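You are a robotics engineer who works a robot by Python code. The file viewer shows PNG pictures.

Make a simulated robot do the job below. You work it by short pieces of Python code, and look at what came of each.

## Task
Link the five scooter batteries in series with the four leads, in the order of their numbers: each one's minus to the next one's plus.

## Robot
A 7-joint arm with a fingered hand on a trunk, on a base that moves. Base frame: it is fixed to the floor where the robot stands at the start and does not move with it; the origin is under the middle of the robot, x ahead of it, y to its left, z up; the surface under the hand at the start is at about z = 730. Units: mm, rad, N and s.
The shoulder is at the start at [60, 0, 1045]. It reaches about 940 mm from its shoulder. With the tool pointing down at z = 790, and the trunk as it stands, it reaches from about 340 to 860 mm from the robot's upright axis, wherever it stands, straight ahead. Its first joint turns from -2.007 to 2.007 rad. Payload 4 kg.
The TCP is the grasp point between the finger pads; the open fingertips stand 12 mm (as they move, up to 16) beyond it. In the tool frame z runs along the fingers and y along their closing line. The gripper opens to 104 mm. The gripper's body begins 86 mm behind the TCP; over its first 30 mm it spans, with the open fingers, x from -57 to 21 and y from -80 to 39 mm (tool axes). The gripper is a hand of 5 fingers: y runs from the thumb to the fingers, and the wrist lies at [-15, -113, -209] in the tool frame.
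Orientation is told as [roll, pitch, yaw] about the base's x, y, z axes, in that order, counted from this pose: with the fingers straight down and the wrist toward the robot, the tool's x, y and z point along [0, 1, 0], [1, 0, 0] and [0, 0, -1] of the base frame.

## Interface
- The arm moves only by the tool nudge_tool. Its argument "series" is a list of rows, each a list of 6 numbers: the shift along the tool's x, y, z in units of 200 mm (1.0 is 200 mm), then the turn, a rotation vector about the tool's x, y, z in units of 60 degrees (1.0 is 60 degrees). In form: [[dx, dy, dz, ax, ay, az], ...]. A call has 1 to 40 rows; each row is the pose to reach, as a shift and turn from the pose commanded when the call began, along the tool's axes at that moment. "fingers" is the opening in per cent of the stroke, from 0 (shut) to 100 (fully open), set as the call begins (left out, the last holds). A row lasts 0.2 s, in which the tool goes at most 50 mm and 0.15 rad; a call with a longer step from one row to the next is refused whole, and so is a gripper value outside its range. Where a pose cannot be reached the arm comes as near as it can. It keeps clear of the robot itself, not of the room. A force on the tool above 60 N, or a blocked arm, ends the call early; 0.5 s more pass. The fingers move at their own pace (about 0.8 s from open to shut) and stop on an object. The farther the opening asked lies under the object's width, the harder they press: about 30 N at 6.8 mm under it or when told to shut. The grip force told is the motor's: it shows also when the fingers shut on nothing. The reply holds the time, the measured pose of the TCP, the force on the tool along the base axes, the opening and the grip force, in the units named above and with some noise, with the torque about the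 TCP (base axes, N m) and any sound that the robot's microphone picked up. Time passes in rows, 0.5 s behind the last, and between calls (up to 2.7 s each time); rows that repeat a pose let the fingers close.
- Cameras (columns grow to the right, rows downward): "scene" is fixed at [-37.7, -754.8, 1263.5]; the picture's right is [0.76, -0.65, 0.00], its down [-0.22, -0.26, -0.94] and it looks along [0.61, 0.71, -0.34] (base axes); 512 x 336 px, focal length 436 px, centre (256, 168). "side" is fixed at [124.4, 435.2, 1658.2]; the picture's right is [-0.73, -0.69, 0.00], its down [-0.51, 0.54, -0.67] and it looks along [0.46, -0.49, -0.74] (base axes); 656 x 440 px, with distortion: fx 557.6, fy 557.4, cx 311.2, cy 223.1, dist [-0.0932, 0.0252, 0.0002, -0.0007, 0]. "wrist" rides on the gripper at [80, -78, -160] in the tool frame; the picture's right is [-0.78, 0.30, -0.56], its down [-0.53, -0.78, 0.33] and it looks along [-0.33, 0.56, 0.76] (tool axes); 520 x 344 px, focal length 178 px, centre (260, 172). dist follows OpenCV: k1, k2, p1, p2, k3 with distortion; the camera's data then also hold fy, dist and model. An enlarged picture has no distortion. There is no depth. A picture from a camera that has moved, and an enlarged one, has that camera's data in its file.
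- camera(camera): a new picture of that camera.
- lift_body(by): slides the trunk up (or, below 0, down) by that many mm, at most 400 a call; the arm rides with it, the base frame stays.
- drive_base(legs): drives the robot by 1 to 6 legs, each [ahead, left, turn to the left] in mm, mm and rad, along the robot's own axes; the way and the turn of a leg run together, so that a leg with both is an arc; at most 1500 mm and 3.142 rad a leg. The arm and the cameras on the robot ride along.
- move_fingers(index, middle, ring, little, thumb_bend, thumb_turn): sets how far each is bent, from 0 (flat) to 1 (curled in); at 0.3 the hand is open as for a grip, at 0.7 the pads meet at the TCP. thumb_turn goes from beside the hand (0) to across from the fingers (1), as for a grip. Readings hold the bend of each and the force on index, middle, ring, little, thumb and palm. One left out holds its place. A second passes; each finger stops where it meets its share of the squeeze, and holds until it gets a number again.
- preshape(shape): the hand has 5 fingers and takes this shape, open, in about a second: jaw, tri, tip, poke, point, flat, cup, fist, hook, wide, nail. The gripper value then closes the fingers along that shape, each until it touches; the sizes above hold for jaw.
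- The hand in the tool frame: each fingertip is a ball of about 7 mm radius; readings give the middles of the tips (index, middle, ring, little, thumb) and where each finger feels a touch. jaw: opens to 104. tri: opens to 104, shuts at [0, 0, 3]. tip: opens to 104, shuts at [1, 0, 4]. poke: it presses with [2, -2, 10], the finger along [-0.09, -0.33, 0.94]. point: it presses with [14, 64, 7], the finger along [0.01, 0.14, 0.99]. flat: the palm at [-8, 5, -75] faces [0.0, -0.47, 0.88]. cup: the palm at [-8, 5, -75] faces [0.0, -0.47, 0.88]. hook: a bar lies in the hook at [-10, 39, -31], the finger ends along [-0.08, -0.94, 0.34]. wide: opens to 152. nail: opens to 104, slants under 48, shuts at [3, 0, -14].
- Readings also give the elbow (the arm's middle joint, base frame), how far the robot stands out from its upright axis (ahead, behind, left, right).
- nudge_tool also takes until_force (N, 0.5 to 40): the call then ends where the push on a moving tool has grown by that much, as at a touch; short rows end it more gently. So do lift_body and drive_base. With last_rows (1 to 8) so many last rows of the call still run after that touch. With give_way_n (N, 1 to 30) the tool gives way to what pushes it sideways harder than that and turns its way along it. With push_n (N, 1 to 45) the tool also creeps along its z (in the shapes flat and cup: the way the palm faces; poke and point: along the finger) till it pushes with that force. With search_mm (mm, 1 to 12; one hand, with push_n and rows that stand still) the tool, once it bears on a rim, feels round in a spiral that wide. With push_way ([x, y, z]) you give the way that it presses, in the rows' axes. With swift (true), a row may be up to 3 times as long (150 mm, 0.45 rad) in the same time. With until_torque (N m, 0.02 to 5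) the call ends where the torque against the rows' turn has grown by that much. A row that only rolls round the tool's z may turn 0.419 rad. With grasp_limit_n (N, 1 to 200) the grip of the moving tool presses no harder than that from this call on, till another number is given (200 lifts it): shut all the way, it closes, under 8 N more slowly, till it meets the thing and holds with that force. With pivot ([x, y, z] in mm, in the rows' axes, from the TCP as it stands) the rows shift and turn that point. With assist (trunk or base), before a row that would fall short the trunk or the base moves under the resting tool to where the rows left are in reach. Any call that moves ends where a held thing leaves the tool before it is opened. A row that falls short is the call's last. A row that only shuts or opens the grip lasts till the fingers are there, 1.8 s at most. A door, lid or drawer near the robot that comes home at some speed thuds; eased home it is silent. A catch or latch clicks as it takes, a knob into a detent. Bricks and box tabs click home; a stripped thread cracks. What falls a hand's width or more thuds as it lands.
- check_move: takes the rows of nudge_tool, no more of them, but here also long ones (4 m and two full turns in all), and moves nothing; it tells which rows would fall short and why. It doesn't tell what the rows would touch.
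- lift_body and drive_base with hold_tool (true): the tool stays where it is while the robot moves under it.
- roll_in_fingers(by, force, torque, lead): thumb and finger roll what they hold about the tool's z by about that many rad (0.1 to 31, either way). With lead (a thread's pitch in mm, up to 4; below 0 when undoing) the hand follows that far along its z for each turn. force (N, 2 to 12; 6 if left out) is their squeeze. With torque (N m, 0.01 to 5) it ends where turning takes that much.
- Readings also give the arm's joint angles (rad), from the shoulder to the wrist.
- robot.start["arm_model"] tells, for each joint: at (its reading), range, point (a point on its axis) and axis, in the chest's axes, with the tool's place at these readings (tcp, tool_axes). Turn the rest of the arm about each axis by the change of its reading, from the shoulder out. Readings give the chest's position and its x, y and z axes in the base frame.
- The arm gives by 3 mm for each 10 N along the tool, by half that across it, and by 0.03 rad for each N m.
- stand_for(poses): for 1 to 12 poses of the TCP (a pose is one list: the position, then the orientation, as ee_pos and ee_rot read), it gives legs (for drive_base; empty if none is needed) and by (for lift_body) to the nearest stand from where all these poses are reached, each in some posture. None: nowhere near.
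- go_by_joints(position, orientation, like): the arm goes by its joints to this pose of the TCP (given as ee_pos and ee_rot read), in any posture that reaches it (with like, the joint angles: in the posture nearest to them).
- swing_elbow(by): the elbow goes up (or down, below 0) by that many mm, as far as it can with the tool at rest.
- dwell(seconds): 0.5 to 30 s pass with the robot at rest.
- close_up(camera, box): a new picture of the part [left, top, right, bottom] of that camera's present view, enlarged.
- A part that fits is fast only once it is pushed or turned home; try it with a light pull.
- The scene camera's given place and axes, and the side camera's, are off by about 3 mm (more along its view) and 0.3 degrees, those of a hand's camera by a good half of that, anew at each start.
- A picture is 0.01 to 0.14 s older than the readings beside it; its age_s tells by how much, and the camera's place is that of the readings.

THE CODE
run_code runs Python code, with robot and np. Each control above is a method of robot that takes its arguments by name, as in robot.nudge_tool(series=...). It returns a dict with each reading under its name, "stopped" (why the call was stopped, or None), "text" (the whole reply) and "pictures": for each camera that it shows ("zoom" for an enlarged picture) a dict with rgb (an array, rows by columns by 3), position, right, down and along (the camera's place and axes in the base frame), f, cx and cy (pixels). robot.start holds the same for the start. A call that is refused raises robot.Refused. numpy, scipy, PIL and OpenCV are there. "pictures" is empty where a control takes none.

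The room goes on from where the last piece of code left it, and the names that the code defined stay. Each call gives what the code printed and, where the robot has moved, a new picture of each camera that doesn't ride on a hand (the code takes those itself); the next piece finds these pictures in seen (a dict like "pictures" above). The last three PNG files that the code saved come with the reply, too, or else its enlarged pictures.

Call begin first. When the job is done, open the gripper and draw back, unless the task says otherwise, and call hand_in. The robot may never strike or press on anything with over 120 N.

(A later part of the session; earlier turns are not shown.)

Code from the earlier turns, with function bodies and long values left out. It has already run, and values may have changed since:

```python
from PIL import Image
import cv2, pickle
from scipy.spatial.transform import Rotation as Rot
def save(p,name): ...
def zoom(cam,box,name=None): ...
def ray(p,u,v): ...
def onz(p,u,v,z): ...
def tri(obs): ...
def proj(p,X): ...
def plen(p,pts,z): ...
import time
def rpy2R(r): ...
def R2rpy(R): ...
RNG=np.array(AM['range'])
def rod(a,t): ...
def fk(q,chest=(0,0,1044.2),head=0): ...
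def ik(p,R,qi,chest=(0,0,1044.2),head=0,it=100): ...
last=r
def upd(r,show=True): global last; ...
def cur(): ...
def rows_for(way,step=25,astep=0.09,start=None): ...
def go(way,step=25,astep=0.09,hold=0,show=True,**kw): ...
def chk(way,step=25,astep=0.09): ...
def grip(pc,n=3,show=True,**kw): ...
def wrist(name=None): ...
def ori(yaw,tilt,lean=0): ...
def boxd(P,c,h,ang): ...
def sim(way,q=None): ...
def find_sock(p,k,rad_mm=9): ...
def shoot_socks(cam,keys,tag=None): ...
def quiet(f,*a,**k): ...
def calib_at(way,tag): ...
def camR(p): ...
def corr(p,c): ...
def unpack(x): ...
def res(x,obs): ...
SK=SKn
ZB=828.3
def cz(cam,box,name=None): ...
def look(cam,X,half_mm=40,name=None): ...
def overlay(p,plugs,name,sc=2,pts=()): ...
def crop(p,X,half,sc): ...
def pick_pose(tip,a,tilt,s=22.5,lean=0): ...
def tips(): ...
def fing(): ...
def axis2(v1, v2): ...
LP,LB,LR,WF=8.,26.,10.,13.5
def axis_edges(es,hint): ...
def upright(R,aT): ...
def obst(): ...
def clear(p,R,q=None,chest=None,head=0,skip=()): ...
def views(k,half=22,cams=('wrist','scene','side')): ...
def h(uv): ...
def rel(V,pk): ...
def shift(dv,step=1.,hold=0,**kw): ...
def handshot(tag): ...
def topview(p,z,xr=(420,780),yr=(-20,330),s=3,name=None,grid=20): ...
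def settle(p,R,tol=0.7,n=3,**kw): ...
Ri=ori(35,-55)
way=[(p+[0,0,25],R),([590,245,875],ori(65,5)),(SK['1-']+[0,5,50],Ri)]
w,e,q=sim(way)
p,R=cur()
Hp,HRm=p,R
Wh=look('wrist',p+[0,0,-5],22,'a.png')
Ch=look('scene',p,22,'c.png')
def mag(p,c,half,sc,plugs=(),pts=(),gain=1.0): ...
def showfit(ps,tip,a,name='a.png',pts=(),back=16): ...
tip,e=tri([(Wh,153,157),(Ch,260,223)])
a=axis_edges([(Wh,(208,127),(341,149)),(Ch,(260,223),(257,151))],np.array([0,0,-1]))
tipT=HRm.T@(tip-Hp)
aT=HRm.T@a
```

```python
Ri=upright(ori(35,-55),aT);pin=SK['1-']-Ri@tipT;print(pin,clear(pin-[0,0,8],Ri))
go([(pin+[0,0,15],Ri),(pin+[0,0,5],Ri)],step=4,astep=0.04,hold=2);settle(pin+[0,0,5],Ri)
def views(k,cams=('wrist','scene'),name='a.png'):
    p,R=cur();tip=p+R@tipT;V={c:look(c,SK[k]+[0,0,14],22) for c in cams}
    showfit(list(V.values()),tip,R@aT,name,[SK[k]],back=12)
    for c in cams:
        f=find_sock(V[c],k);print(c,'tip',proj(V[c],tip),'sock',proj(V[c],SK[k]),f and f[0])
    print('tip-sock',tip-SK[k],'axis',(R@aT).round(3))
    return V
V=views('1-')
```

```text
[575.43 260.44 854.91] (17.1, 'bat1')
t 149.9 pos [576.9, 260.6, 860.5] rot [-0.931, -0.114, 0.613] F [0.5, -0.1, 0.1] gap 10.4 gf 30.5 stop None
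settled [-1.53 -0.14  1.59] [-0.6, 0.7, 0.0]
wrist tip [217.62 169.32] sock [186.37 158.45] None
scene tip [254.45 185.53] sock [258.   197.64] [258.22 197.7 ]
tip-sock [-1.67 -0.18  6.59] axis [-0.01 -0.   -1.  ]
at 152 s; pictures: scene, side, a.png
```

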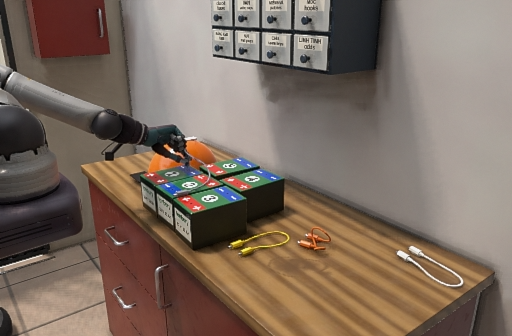

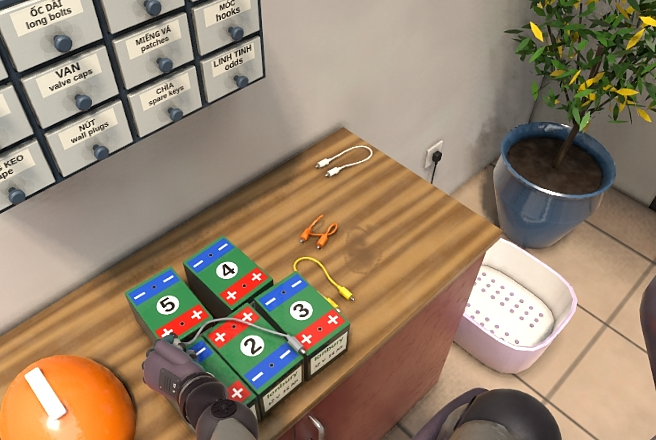

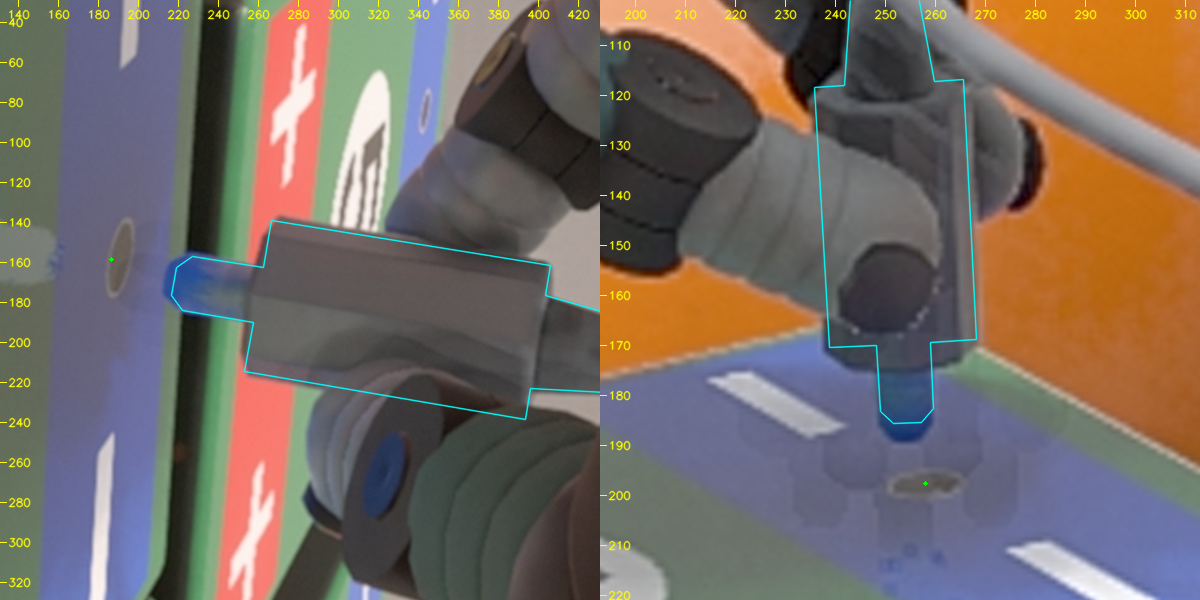

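```python
def rel(V,pk):
    T,e1=tri([(V[c],*v[0]) for c,v in pk.items()]);S,e2=tri([(V[c],*v[1]) for c,v in pk.items()])
    print('tip',T,e1,'sock',S,e2,'d',T-S);return T-S
d=rel(V,{'wrist':((213,169),(190.5,157.5)),'scene':((254,188.5),(258,197.7))})
p,R=cur()
shift([-d[0],-d[1],-(d[2]-2.5)],step=1,hold=3);print(cur()[0]-p)
V=views('1-')
```

```text
tip [574.45 259.26 833.78] [0.29, 0.29] sock [576.58 259.58 828.62] [0.38, 0.38] d [-2.13 -0.32  5.17]
t 153.4 pos [575.8, 260.0, 856.5] rot [-0.927, -0.106, 0.606] F [-0.2, 0.0, 0.2] gap 10.4 gf 29.6 stop None
[ 1.9 -0.3 -5. ]
wrist tip [197.49 164.61] sock [189.05 161.51] None
scene tip [258.78 194.67] sock [258.   197.64] [260.35 198.  ]
tip-sock [ 0.23 -0.48  1.59] axis [-0.01 -0.   -1.  ]
at 153 s; pictures: scene, side, a.png
```

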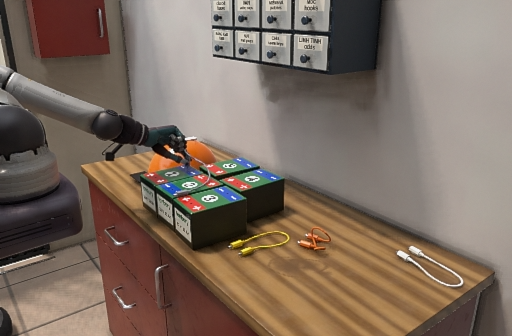

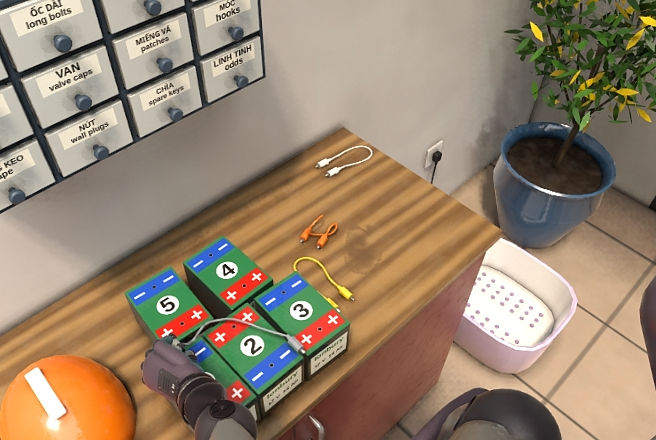

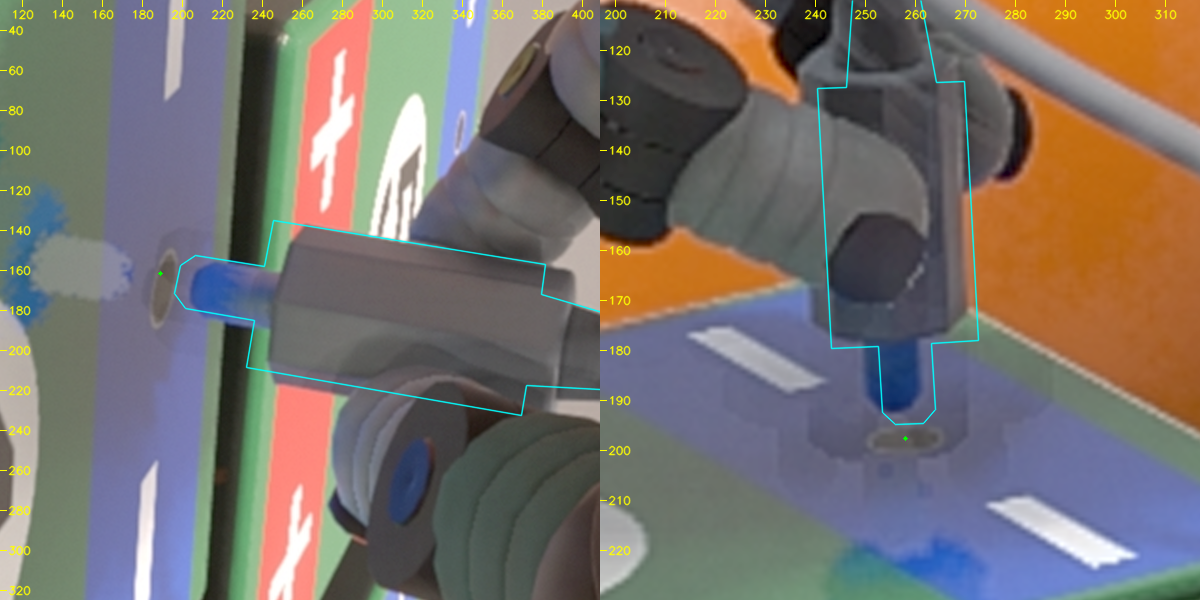

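```python
d=rel(V,{'wrist':((204,167),(190.5,169)),'scene':((255.3,192),(258,197.7))})
def campos():
    w=robot.camera(camera='wrist')['pictures']['wrist'];p,R=cur();return R.T@(w['position']-p)
print(campos(),campos())
shift([-d[0],-d[1],-1.0],step=1,hold=3);print(campos())
V=views('1-')
```

```text
tip [575.17 259.56 831.54] [0.08, 0.08] sock [575.72 258.34 828.82] [0.04, 0.04] d [-0.55  1.22  2.72]
[  78.78  -77.83 -161.16] [  78.78  -77.83 -161.16]
t 154.5 pos [576.9, 260.6, 857.4] rot [-0.927, -0.106, 0.606] F [-0.3, 0.2, -0.2] gap 10.4 gf 30.0 stop None
[  79.46  -78.62 -159.52]
wrist tip [202.   158.83] sock [187.   160.47] None
scene tip [259.97 192.04] sock [258.   197.64] [258.14 198.34]
tip-sock [1.33 0.12 2.49] axis [-0.01 -0.   -1.  ]
at 155 s; pictures: scene, side, a.png
```

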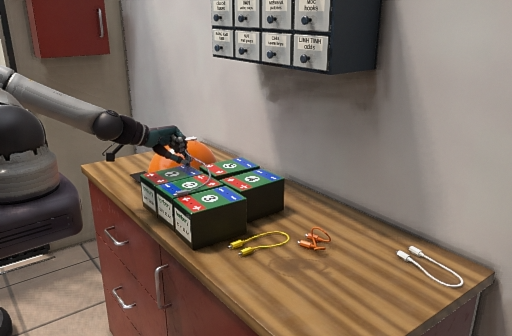

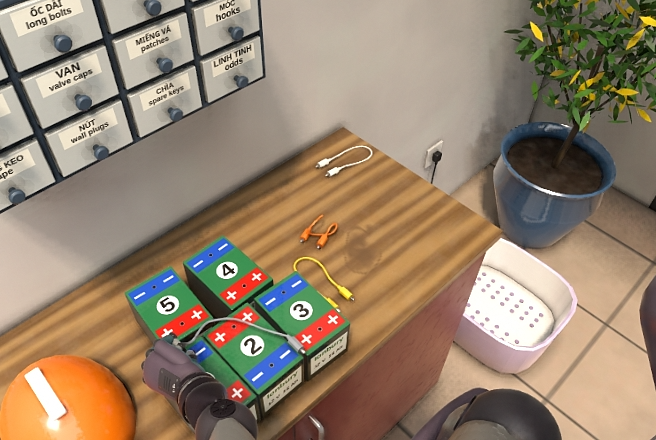

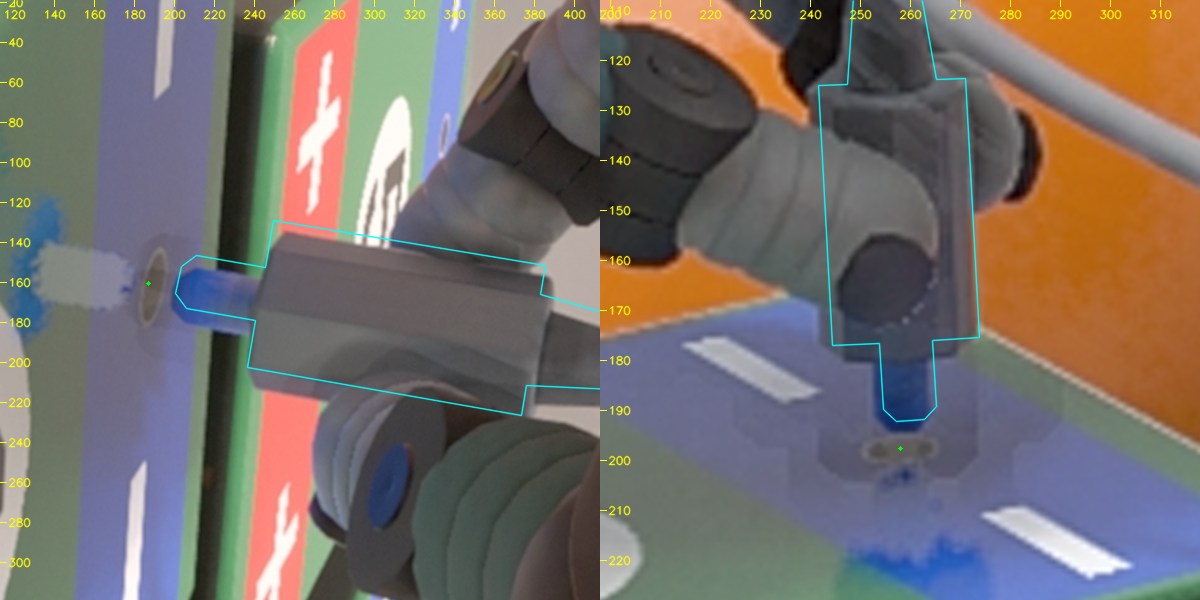

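```python
def strip(ims,name):
    Image.fromarray(np.hstack(ims)).save(name)
def snap(k,cam):
    v=look(cam,SK[k]+[0,0,14],22);s=v['f']/((SK[k]-v['position'])@v['along']);half=int(24*s)
    return cv2.resize(mag(v,proj(v,SK[k]+[0,0,14]),half,2,gain=1.4),(260,260),interpolation=cv2.INTER_AREA)
def push_steps(k,n,dz=1.5,fmax=10,cams=('wrist','scene')):
    rows=[[],[]]
    for i in range(n):
        r=shift([0,0,-dz],step=0.75,hold=3,until_force=fmax,show=False)
        print(i,r['ee_pos'],'F',r.get('mean force') or r['contact_force'],'gap',r['finger_gap'],r['finger_force'],r['stopped'])
        for c,row in zip(cams,rows): row.append(snap(k,c))
        f=(r.get('mean force') or r['contact_force'])
        if r['stopped'] or f[2]>fmax: break
    Image.fromarray(np.vstack([np.hstack(r_) for r_ in rows if r_])).save('b.png')
push_steps('1-',5,fmax=6)
```

```text
0 [576.3, 259.5, 855.5] F [0.21, 0.43, -0.39] gap 10.4 29.8 None
1 [576.7, 260.6, 854.9] F [0.16, 0.71, 0.6] gap 10.4 29.9 None
2 [577.4, 260.1, 852.9] F [0.7, 0.12, 2.3] gap 10.4 29.9 None
3 [575.7, 259.5, 851.2] F [0.58, 0.24, 3.89] gap 10.4 30.3 None
4 [575.9, 259.8, 852.1] F [0.25, 0.32, 5.39] gap 10.4 29.8 None
at 161 s; pictures: scene, side, b.png
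```

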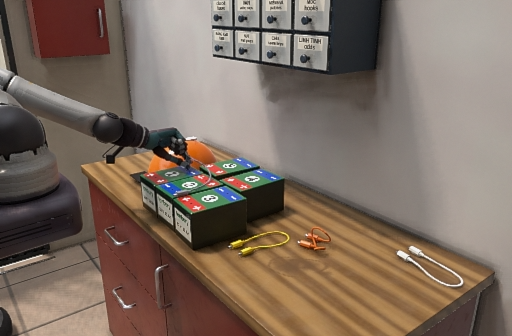

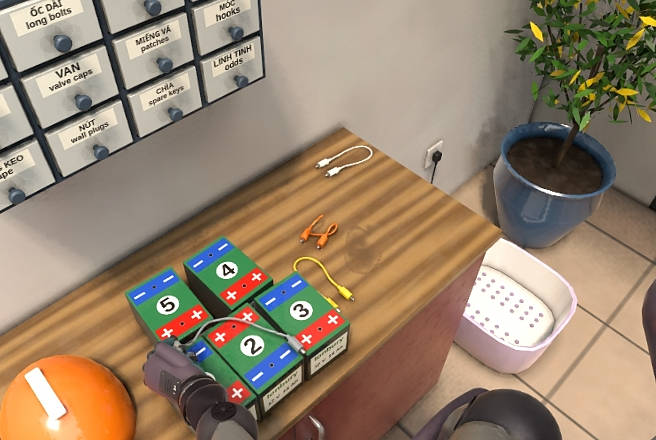

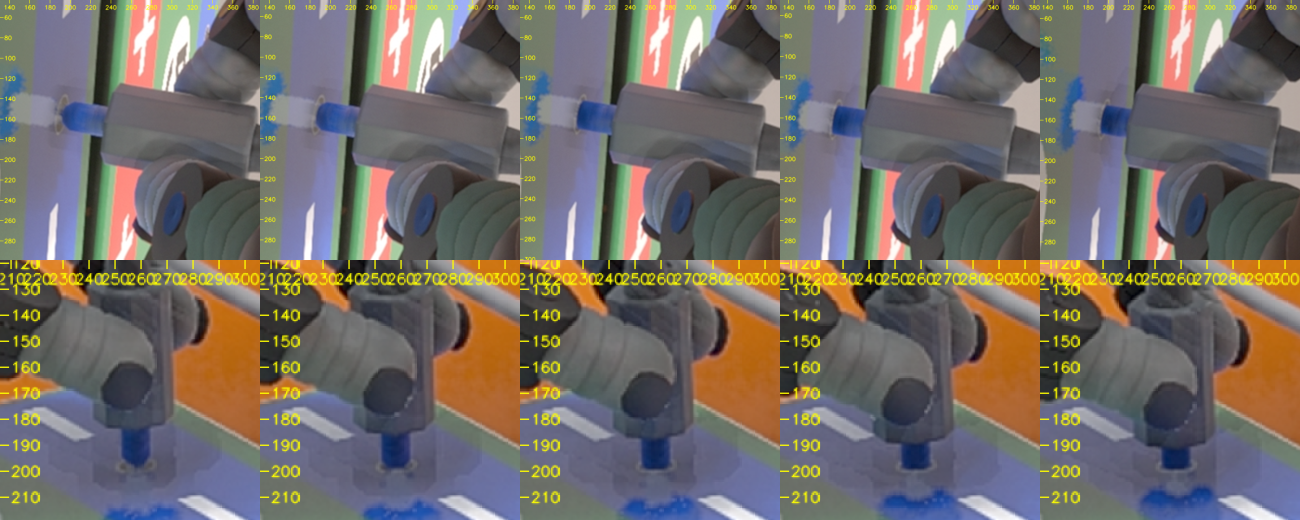

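```python
push_steps('1-',5,fmax=14);fing()
```

```text
0 [575.3, 258.9, 849.5] F [0.6, 0.12, 6.72] gap 10.4 30.0 None
1 [575.4, 260.0, 849.4] F [1.33, -0.07, 8.92] gap 10.2 29.7 None
2 [575.9, 259.1, 848.1] F [0.47, -0.17, 11.67] gap 10.2 29.9 None
3 [575.6, 259.4, 847.3] F [0.33, 0.22, 11.34] gap 10.2 30.2 None
['heard: snap']
4 [575.8, 259.5, 843.9] F [0.2, -0.6, 9.87] gap 10.1 30.2 None
{'finger forces': [27.2, 0.1, 0.0, 0.0, 26.8, 0.0], 'fingertips': [[1.4, 10.8, 2.4], [-7.8, -2.1, -57.9], [-25.6, -3.9, -65.1], [-37.0, -5.4, -71.1], [0.1, -11.3, 1.5]], 'touch': [[1.5, 7.6, 3.4], None, None, None, [1.2, -6.7, 2.5]], 'torque': [0.0, -0.01, 0.01], 'mean force': [0.2, -0.6, 9.87]}
at 167 s; pictures: scene, side, b.png
```

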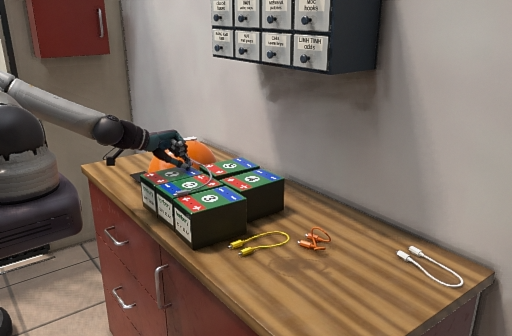

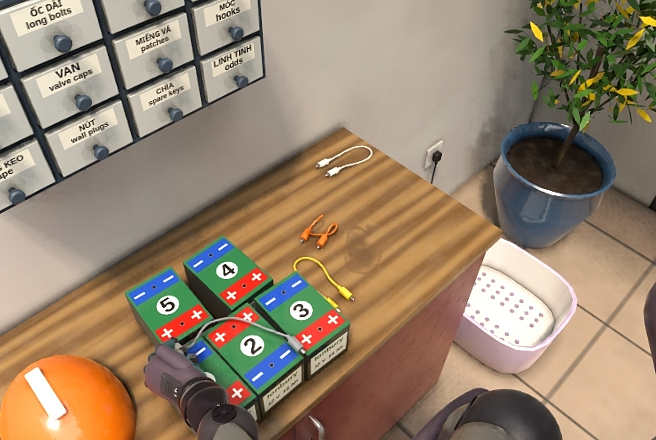

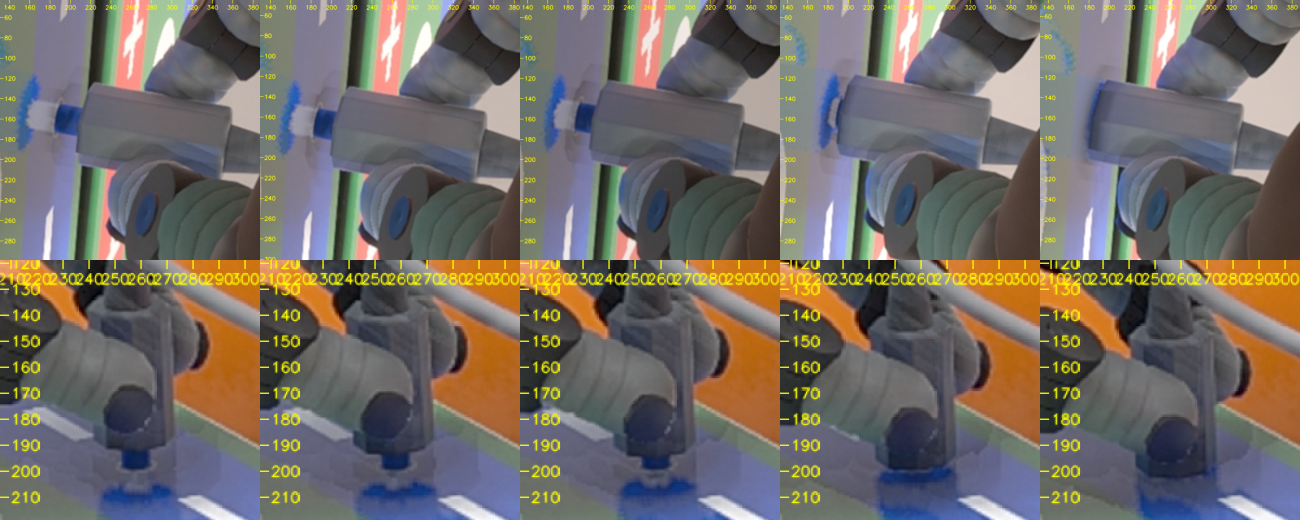

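```python
def F(): 
    r=upd(robot.dwell(seconds=0.5),False);return np.array(r['mean force'])
def pulltest(k,fpull=3.0,nmax=12):
    log=[]
    for i in range(nmax):
        f=F();log.append(round(f[2],1))
        if f[2]<-fpull+0.7: break
        dz=float(np.clip((f[2]+fpull)*0.35,0.5,3))
        shift([0,0,dz],step=1,hold=2,show=False)
    print('pull log',log,last['ee_pos'])
    ims=[snap(k,c) for c in ('wrist','scene')]
    shift([0,0,float(np.clip(f[2]*0.4,-2,0))],step=1,hold=2,show=False);print('rest',F())
    return ims
shift([0,0,-1.5],hold=3);print(F())
ims=pulltest('1-');strip(ims,'a.png')
```

```text
t 167.6 pos [576.3, 260.6, 845.0] rot [-0.929, -0.112, 0.606] F [0.3, 0.4, 12.5] gap 10.2 gf 29.9 stop None
[ 0.55  0.04 12.59]
pull log [np.float64(12.2), np.float64(4.6), np.float64(-0.2), np.float64(-2.4)] [575.4, 258.0, 846.1]
rest [0.43 0.2  0.62]
at 174 s; pictures: scene, side, a.png
```

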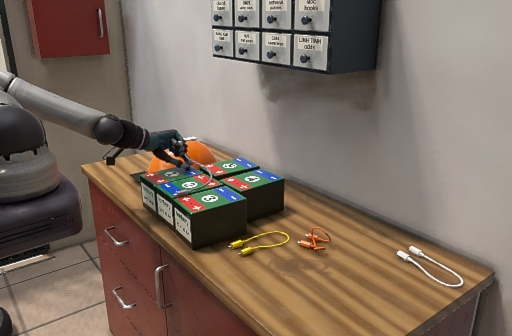

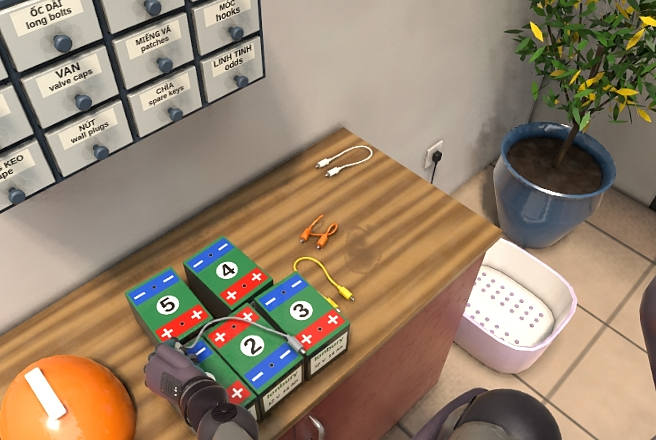

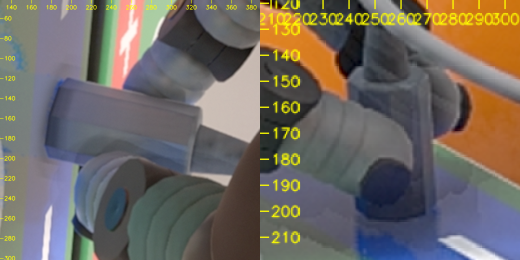

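```python
def release(op=27,back=45,up=50):
    grip(op,n=4,show=False);p,R=cur()
    go([(p-R[:,2]*back,R),(p-R[:,2]*back+[0,0,up],R)],step=8,until_force=5)
release();PLUGGED=['1-']
way=[([500,150,960],ori(45,-20)),([480,90,940],ori(60,0))];w,e,q=sim(way);go(way,hold=1);print(last['joint angles'])
Sa=look('side',[590,150,830],170);topview(Sa,ZB+5,name='a.png')
Wp=look('wrist',[470,110,835],40,'b.png');Cp=look('scene',[520,170,840],70,'c.png')
```

```text
t 180.4 pos [552.8, 286.9, 922.9] rot [-0.927, -0.108, 0.605] F [0.4, -0.3, 1.0] gap 29.6 gf 0.1 stop None
sim: clear (55.3, 'plug1-') err 0.1045 q [-1.92 -0.28 -2.24  2.05  0.51  0.8  -1.73]
t 184.3 pos [479.6, 89.2, 939.0] rot [0.003, -0.004, 1.044] F [-1.4, 0.2, -0.4] gap 29.3 gf 0.0 stop None
[-0.546, 0.48, -1.154, 2.063, -1.967, -1.285, 0.906]
at 184 s; pictures: scene, side, a.png, b.png, c.png
```

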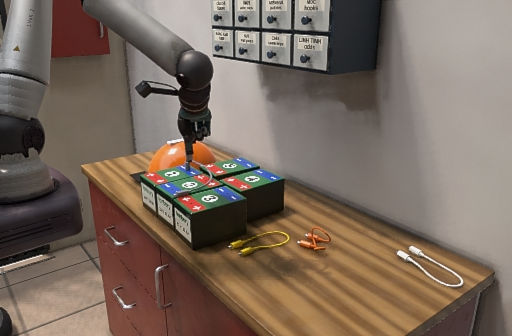

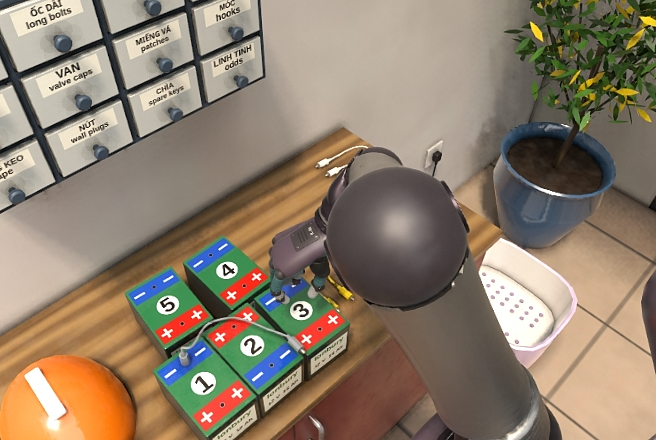

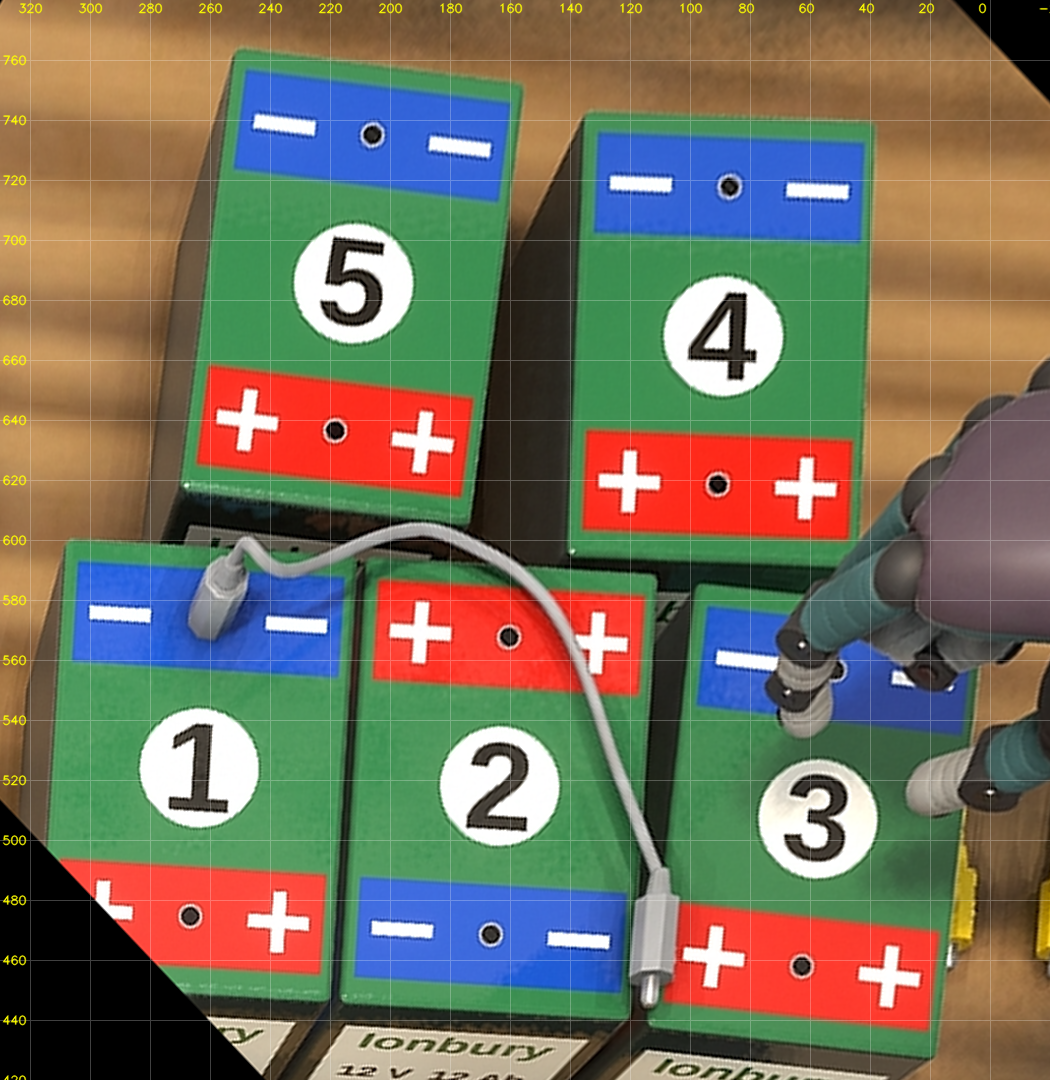

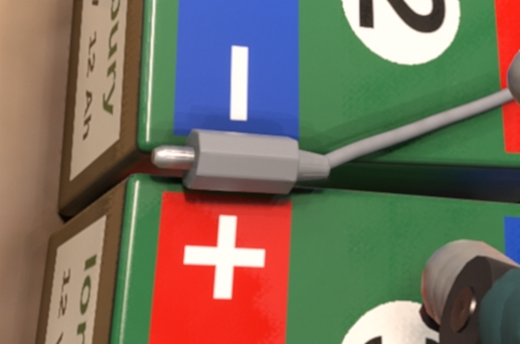

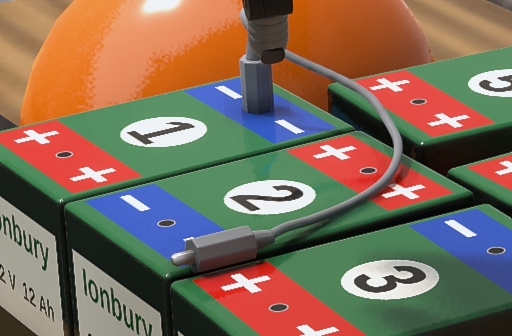

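```python
Sp=look('side',[470,110,835],25);Cp2=look('scene',[470,110,835],25)
tb,e=tri([(Wp,153,156),(Cp,173,261)]);bb,e2=tri([(Wp,329,166),(Cp,273,234)]);print(tb,e,bb,e2,np.linalg.norm(tb-bb))
showfit([Wp,Sp,Cp2],tb,tb-bb,'a.png',back=22)
pg,Rg,yaw=pick_pose([tb[0],tb[1],ZB+7],tb-bb,35,s=22.5);print(pg,yaw)
way=[(pg+[0,0,40],Rg),(pg+[0,0,12],Rg)];w,e,q=sim(way);chk(way)
```

```text
[444.04 114.14 834.75] [0.41, 0.41] [489.47 110.5  835.11] [0.33, 0.33] 45.57998629081674
[469.11 112.83 837.27] 85.42641357544096
sim: clear (24.0, 'bat2') err 0.0 q [-0.27  1.03 -0.8   1.59 -2.15 -1.77  0.98]
every row is in reach
fingertips at the last pose, as now bent (base frame): [[469.0, 135.0, 846.0], [504.0, 106.0, 884.0], [522.0, 102.0, 881.0], [534.0, 100.0, 880.0], [466.0, 91.0, 847.0]]
at 184 s; pictures: scene, side, a.png
```

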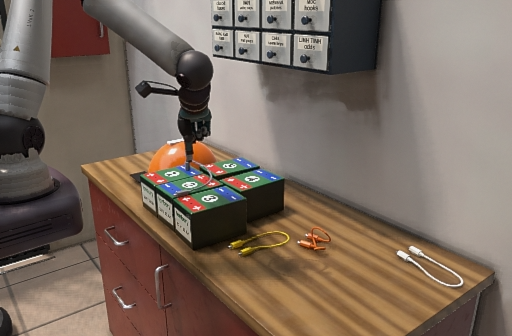

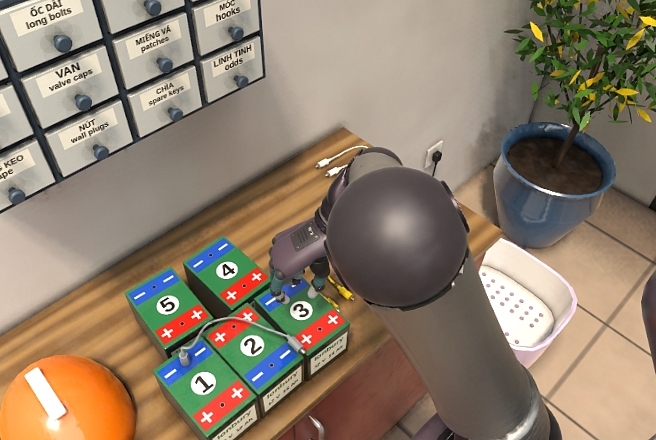

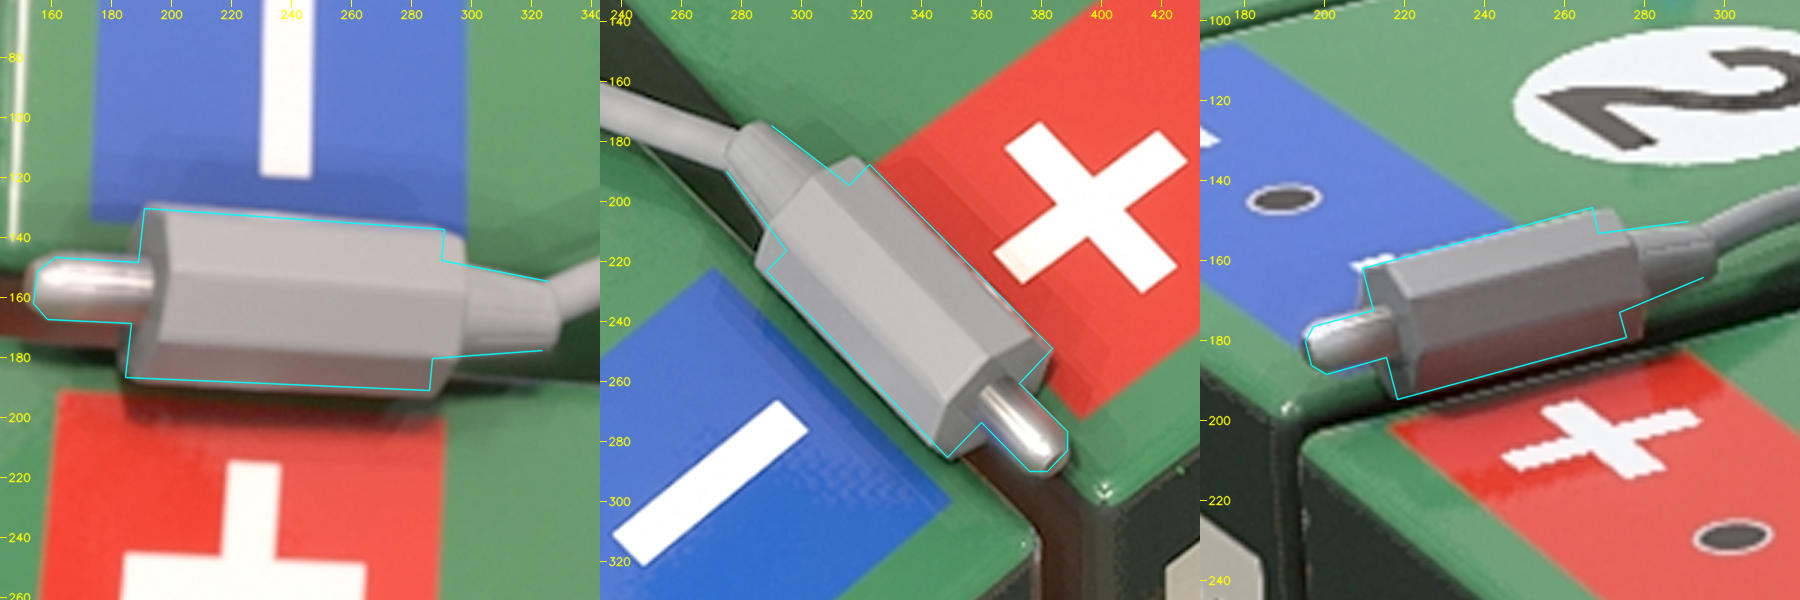

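```python
LP=9.5
def interp(way,step=30,astep=0.12):
    out=[(np.array(way[0][0],float),way[0][1])]
    for p,R in way[1:]:
        pp,Rp=out[-1];p=np.array(p,float);rv=Rot.from_matrix(Rp.T@R).as_rotvec()
        n=max(1,int(np.ceil(max(np.linalg.norm(p-pp)/step,np.linalg.norm(rv)/astep))))
        out+=[(pp+(p-pp)*i/n,Rp@Rot.from_rotvec(rv*i/n).as_matrix()) for i in range(1,n+1)]
    return out
def armclear(q,ch,hd=0):
    _,_,ps,_=fk(q,ch,hd)
    P=np.array([ps[3]+(ps[5]-ps[3])*t for t in np.linspace(0,1,8)]+[ps[1]+(ps[3]-ps[1])*t for t in (0.5,0.75)]);rr=np.r_[np.linspace(65,48,8),60,60]
    c=min(float((boxd(P,*o)-rr).min()) for o in obst().values())
    return min(c,float((np.linalg.norm(P-[677,450,735],axis=1)-130-rr).min()))
def track(q,path,ch,hd=0):
    m=9;c=1e9;emax=0;qs=[];jump=0
    for p,R in path:
        qn,e=ik(p,R,q,ch,hd,it=30);jump=max(jump,np.abs(qn-q).max());q=qn;emax=max(emax,e);qs.append(q)
        m=min(m,np.minimum(q-RNG[:,0],RNG[:,1]-q).min());c=min(c,armclear(q,ch,hd))
        if e>0.01: return dict(ok=False,n=len(qs),m=0,c=c,qs=qs,jump=jump)
    return dict(ok=True,n=len(qs),m=m,c=c,qs=qs,jump=jump)
def plan(way,ch=None,N=30,top=4,seed=0):
    ch=last['chest position'] if ch is None else ch;path=interp(way);rng=np.random.default_rng(seed);out=[]
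    seeds=[np.array(last['joint angles'])]+[rng.uniform(RNG[:,0]*0.7+0.1,RNG[:,1]*0.7) for i in range(N)]
    for i,s in enumerate(seeds):
        q,e=ik(*path[0],s,ch,it=60)
        if e>1e-3: continue
        t=track(q,path,ch);t['i']=i
        if i==0: print('current posture',t['ok'],t['n'],'/',len(path),'margin',round(t['m'],2),'clear',round(t['c']),'jump',round(t['jump'],2),t['qs'][-1])
        if t['ok']: out.append(t)
    out.sort(key=lambda t:-(min(t['m'],0.5)+min(t['c'],100)/200-t['jump']*0.5))
    for t in out[:top]: print(t['i'],'margin',round(t['m'],2),'clear',round(t['c']),'jump',round(t['jump'],2),t['qs'][0],t['qs'][-1])
    return out
Ri=ori(60,-55)
way=[cur(),(pg+[0,0,40],Rg),(pg,Rg),(pg+[0,0,40],Rg),([520,130,890],ori(70,-10)),(SK['2+']+[0,0,50],Ri),(SK['2+']+[0,0,17],Ri)]
t0=time.time();o=plan(way);print(time.time()-t0,clear(*way[-1]))
o2=plan(way,ch=[0,120,1045])
```

```text
current posture True 28 / 28 margin 0.2 clear 108 jump 0.26 [-0.87  0.89 -0.83  2.38 -0.26 -1.09 -0.48]
4 margin 0.26 clear 108 jump 0.2 [ 1.49  0.7   1.39  2.06 -0.1   0.71 -1.21] [ 0.41  0.72  0.52  2.38 -0.04 -0.93 -1.55]
26 margin 0.26 clear 108 jump 0.2 [ 1.48  0.67  1.36  2.06 -0.05  0.71 -1.26] [ 0.45  0.73  0.56  2.38 -0.04 -0.93 -1.58]
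21 margin 0.26 clear 108 jump 0.2 [ 1.48  0.65  1.35  2.06 -0.02  0.71 -1.28] [ 0.47  0.74  0.58  2.38 -0.03 -0.93 -1.6 ]
16 margin 0.26 clear 108 jump 0.21 [ 1.36  0.47  1.14  2.06  0.31  0.74 -1.56] [ 0.66  0.86  0.79  2.38  0.03 -0.93 -1.83]
2.6412901878356934 (13.1, 'bat2')
current posture True 28 / 28 margin 0.13 clear 108 jump 0.24 [-0.82  0.94 -0.84  2.19 -0.32 -0.99 -0.39]
21 margin 0.45 clear 108 jump 0.19 [ 1.24  0.73  1.2   1.88 -0.08  0.73 -1.21] [ 0.31  0.74  0.42  2.19 -0.07 -0.8  -1.47]
26 margin 0.45 clear 108 jump 0.19 [ 1.24  0.73  1.21  1.88 -0.09  0.73 -1.2 ] [ 0.3   0.74  0.41  2.19 -0.08 -0.8  -1.45]
16 margin 0.45 clear 108 jump 0.19 [ 1.11  0.58  0.97  1.88  0.23  0.74 -1.46] [ 0.54  0.84  0.68  2.19  0.01 -0.8  -1.73]
10 margin 0.45 clear 108 jump 0.2 [ 0.84  0.45  0.61  1.88  0.54  0.81 -1.71] [ 0.79  1.07  0.98  2.19  0.15 -0.82 -2.15]
at 184 s; pictures: none, as the robot has not moved
```

```python
def press_to(fz,nmax=6):
    for i in range(nmax):
        f=F()
        if f[2]>fz-0.8: break
        shift([0,0,-float(np.clip((fz-f[2])*0.3,0.4,2))],step=1,hold=2,show=False)
    print('press',f,last['ee_pos'],last['finger forces'],last.get('touch'))
    return f
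def pinchinfo():
    p,R=cur();t=last.get('touch')
    print('gap',last['finger_gap'],'gf',last['finger_force'],'ff',last['finger forces'],'tips',last['fingertips'][0],last['fingertips'][4],'touch',t,'F',last.get('mean force'))
go([(pg+[0,0,40],Rg),(pg+[0,0,14],Rg)],step=12,astep=0.08,hold=2,fingers=21.0)
Wp=look('wrist',pg,25);Sp=look('side',pg,25)
overlay(Wp,[(tb,tb-bb,None)],'a.png',1,tips());overlay(Sp,[(tb,tb-bb,None)],'b.png',1,tips())
print(last['finger_gap'],tips())
```

```text
t 187.4 pos [469.5, 113.2, 851.1] rot [0.61, 0.004, 1.491] F [0.0, 0.8, -0.3] gap 21.2 gf 0.1 stop None
21.2 [array([468.31, 132.34, 847.67]), array([465.82,  95.33, 848.84])]
at 187 s; pictures: scene, side, a.png, b.png
```

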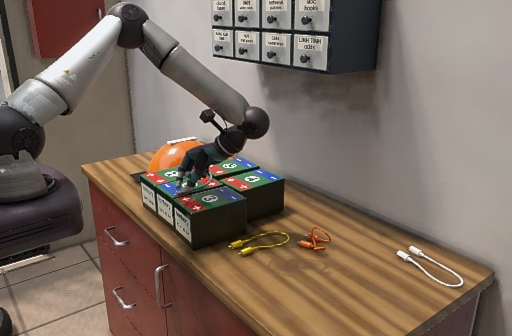

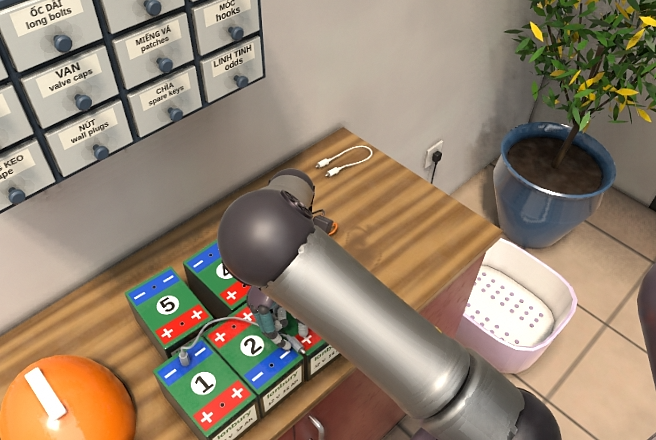

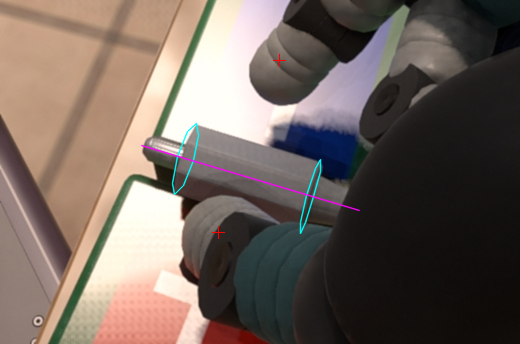

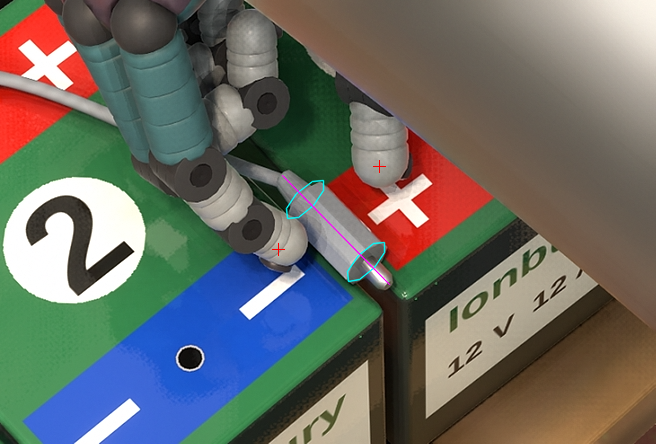

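```python
shift([0,-1,-16],step=2,until_force=3);pinchinfo()
press_to(7);print(tips())
grip(0,n=5);pinchinfo();print(F());pinchinfo();print(tips())
Wp=look('wrist',pg,22,'a.png');Sp=look('side',pg,22,'b.png');Cp=look('scene',pg,22,'c.png')
```

```text
t 189.8 pos [469.3, 112.3, 841.7] rot [0.61, 0.004, 1.491] F [0.3, -0.4, -0.1] gap 22.3 gf 0.0 stop stopped in row 9: the force on the tool changed by as much as was asked; the commanded pose now lies on the row's line, as far along as the tool got
gap 22.3 gf 0.0 ff [0.0, 0.0, 0.0, 0.0, 0.2, 0.0] tips [0.3, 19.0, 4.3] [0.1, -19.2, 3.3] touch None F None
press [ 1.16 -0.9   6.65] [470.9, 113.2, 841.3] [0.4, 0.1, 0.0, 0.0, 7.0, 0.1] [[-5.3, 18.4, 11.2], None, None, None, [-5.5, -20.5, 11.5]]
[array([469.67, 132.34, 837.87]), array([466.89,  95.05, 838.55])]
t 193.9 pos [470.2, 111.9, 839.4] rot [0.61, 0.002, 1.491] F [0.4, 0.1, 5.2] gap 6.2 gf 30.6 stop None
gap 6.2 gf 30.6 ff [29.4, 0.1, 0.0, 0.0, 29.8, 0.0] tips [0.7, 10.9, 3.8] [0.5, -10.9, 1.8] touch [[0.4, 7.7, 5.2], None, None, None, [0.2, -6.7, 4.0]] F [0.98, 0.37, 6.61]
[ 0.72 -0.04  6.18]
gap 6.2 gf 29.8 ff [29.3, 0.1, 0.0, 0.0, 29.7, 0.0] tips [0.7, 10.9, 3.8] [0.5, -10.9, 1.8] touch [[0.1, 7.9, 4.7], None, None, None, [-0.3, -7.2, 3.9]] F [0.72, -0.04, 6.18]
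[array([468.33, 122.98, 836.66]), array([467.89, 101.15, 838.23])]
at 194 s; pictures: scene, side, a.png, b.png, c.png
```

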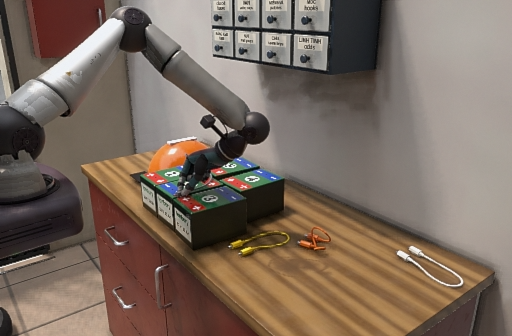

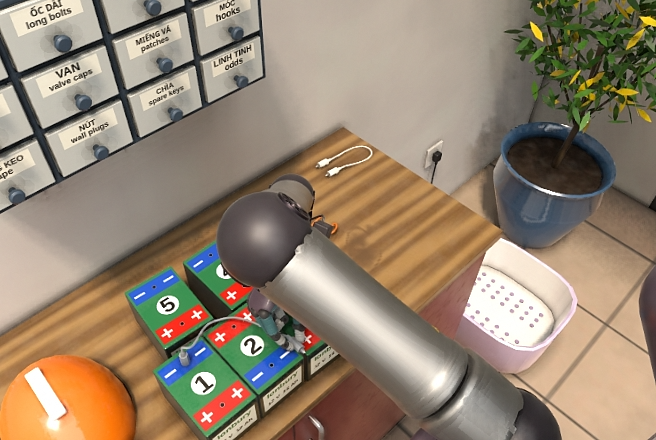

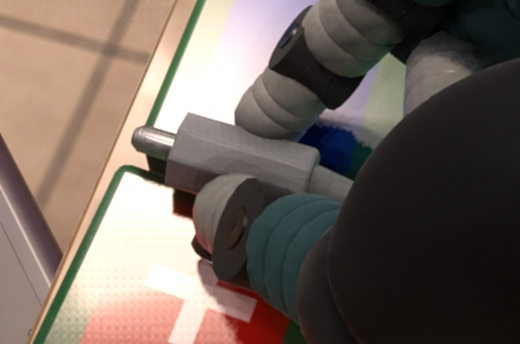

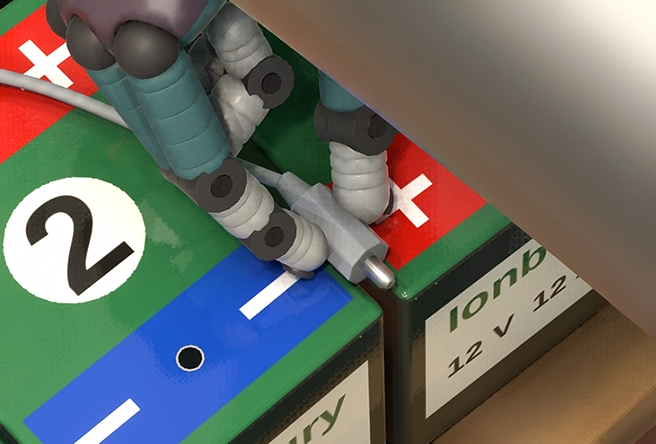

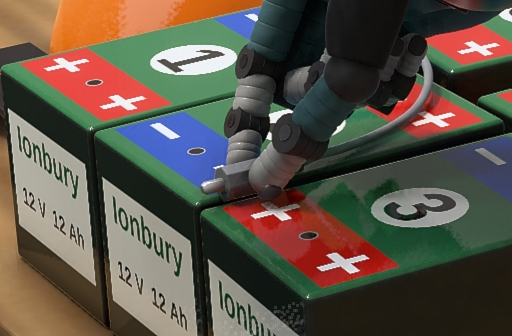

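```python
shift([0,0,5],step=1,hold=3);pinchinfo()
upd(robot.dwell(seconds=2),False);pinchinfo()
p,R=cur()
Wp=look('wrist',pg,22,'a.png');Sp=look('side',pg,22,'b.png');Cp=look('scene',pg,22,'c.png')
```

```text
t 196.1 pos [468.9, 111.8, 842.6] rot [0.61, 0.004, 1.491] F [0.5, 0.0, -0.2] gap 6.9 gf 13.8 stop None
gap 6.9 gf 13.8 ff [12.2, 0.0, 0.0, 0.1, 11.9, 0.0] tips [0.7, 10.9, 3.8] [1.2, -11.9, 2.9] touch [[-0.7, 6.6, 5.2], None, None, None, [0.0, -7.2, 3.7]] F [-0.08, 0.16, -0.05]
gap 6.9 gf 13.4 ff [12.2, 0.1, 0.1, 0.0, 11.9, 0.0] tips [0.7, 10.9, 3.8] [1.2, -11.9, 2.9] touch [[-0.7, 6.6, 4.8], None, None, None, [0.5, -7.0, 3.3]] F [0.01, -0.08, -0.03]
at 198 s; pictures: scene, side, a.png, b.png, c.png
```

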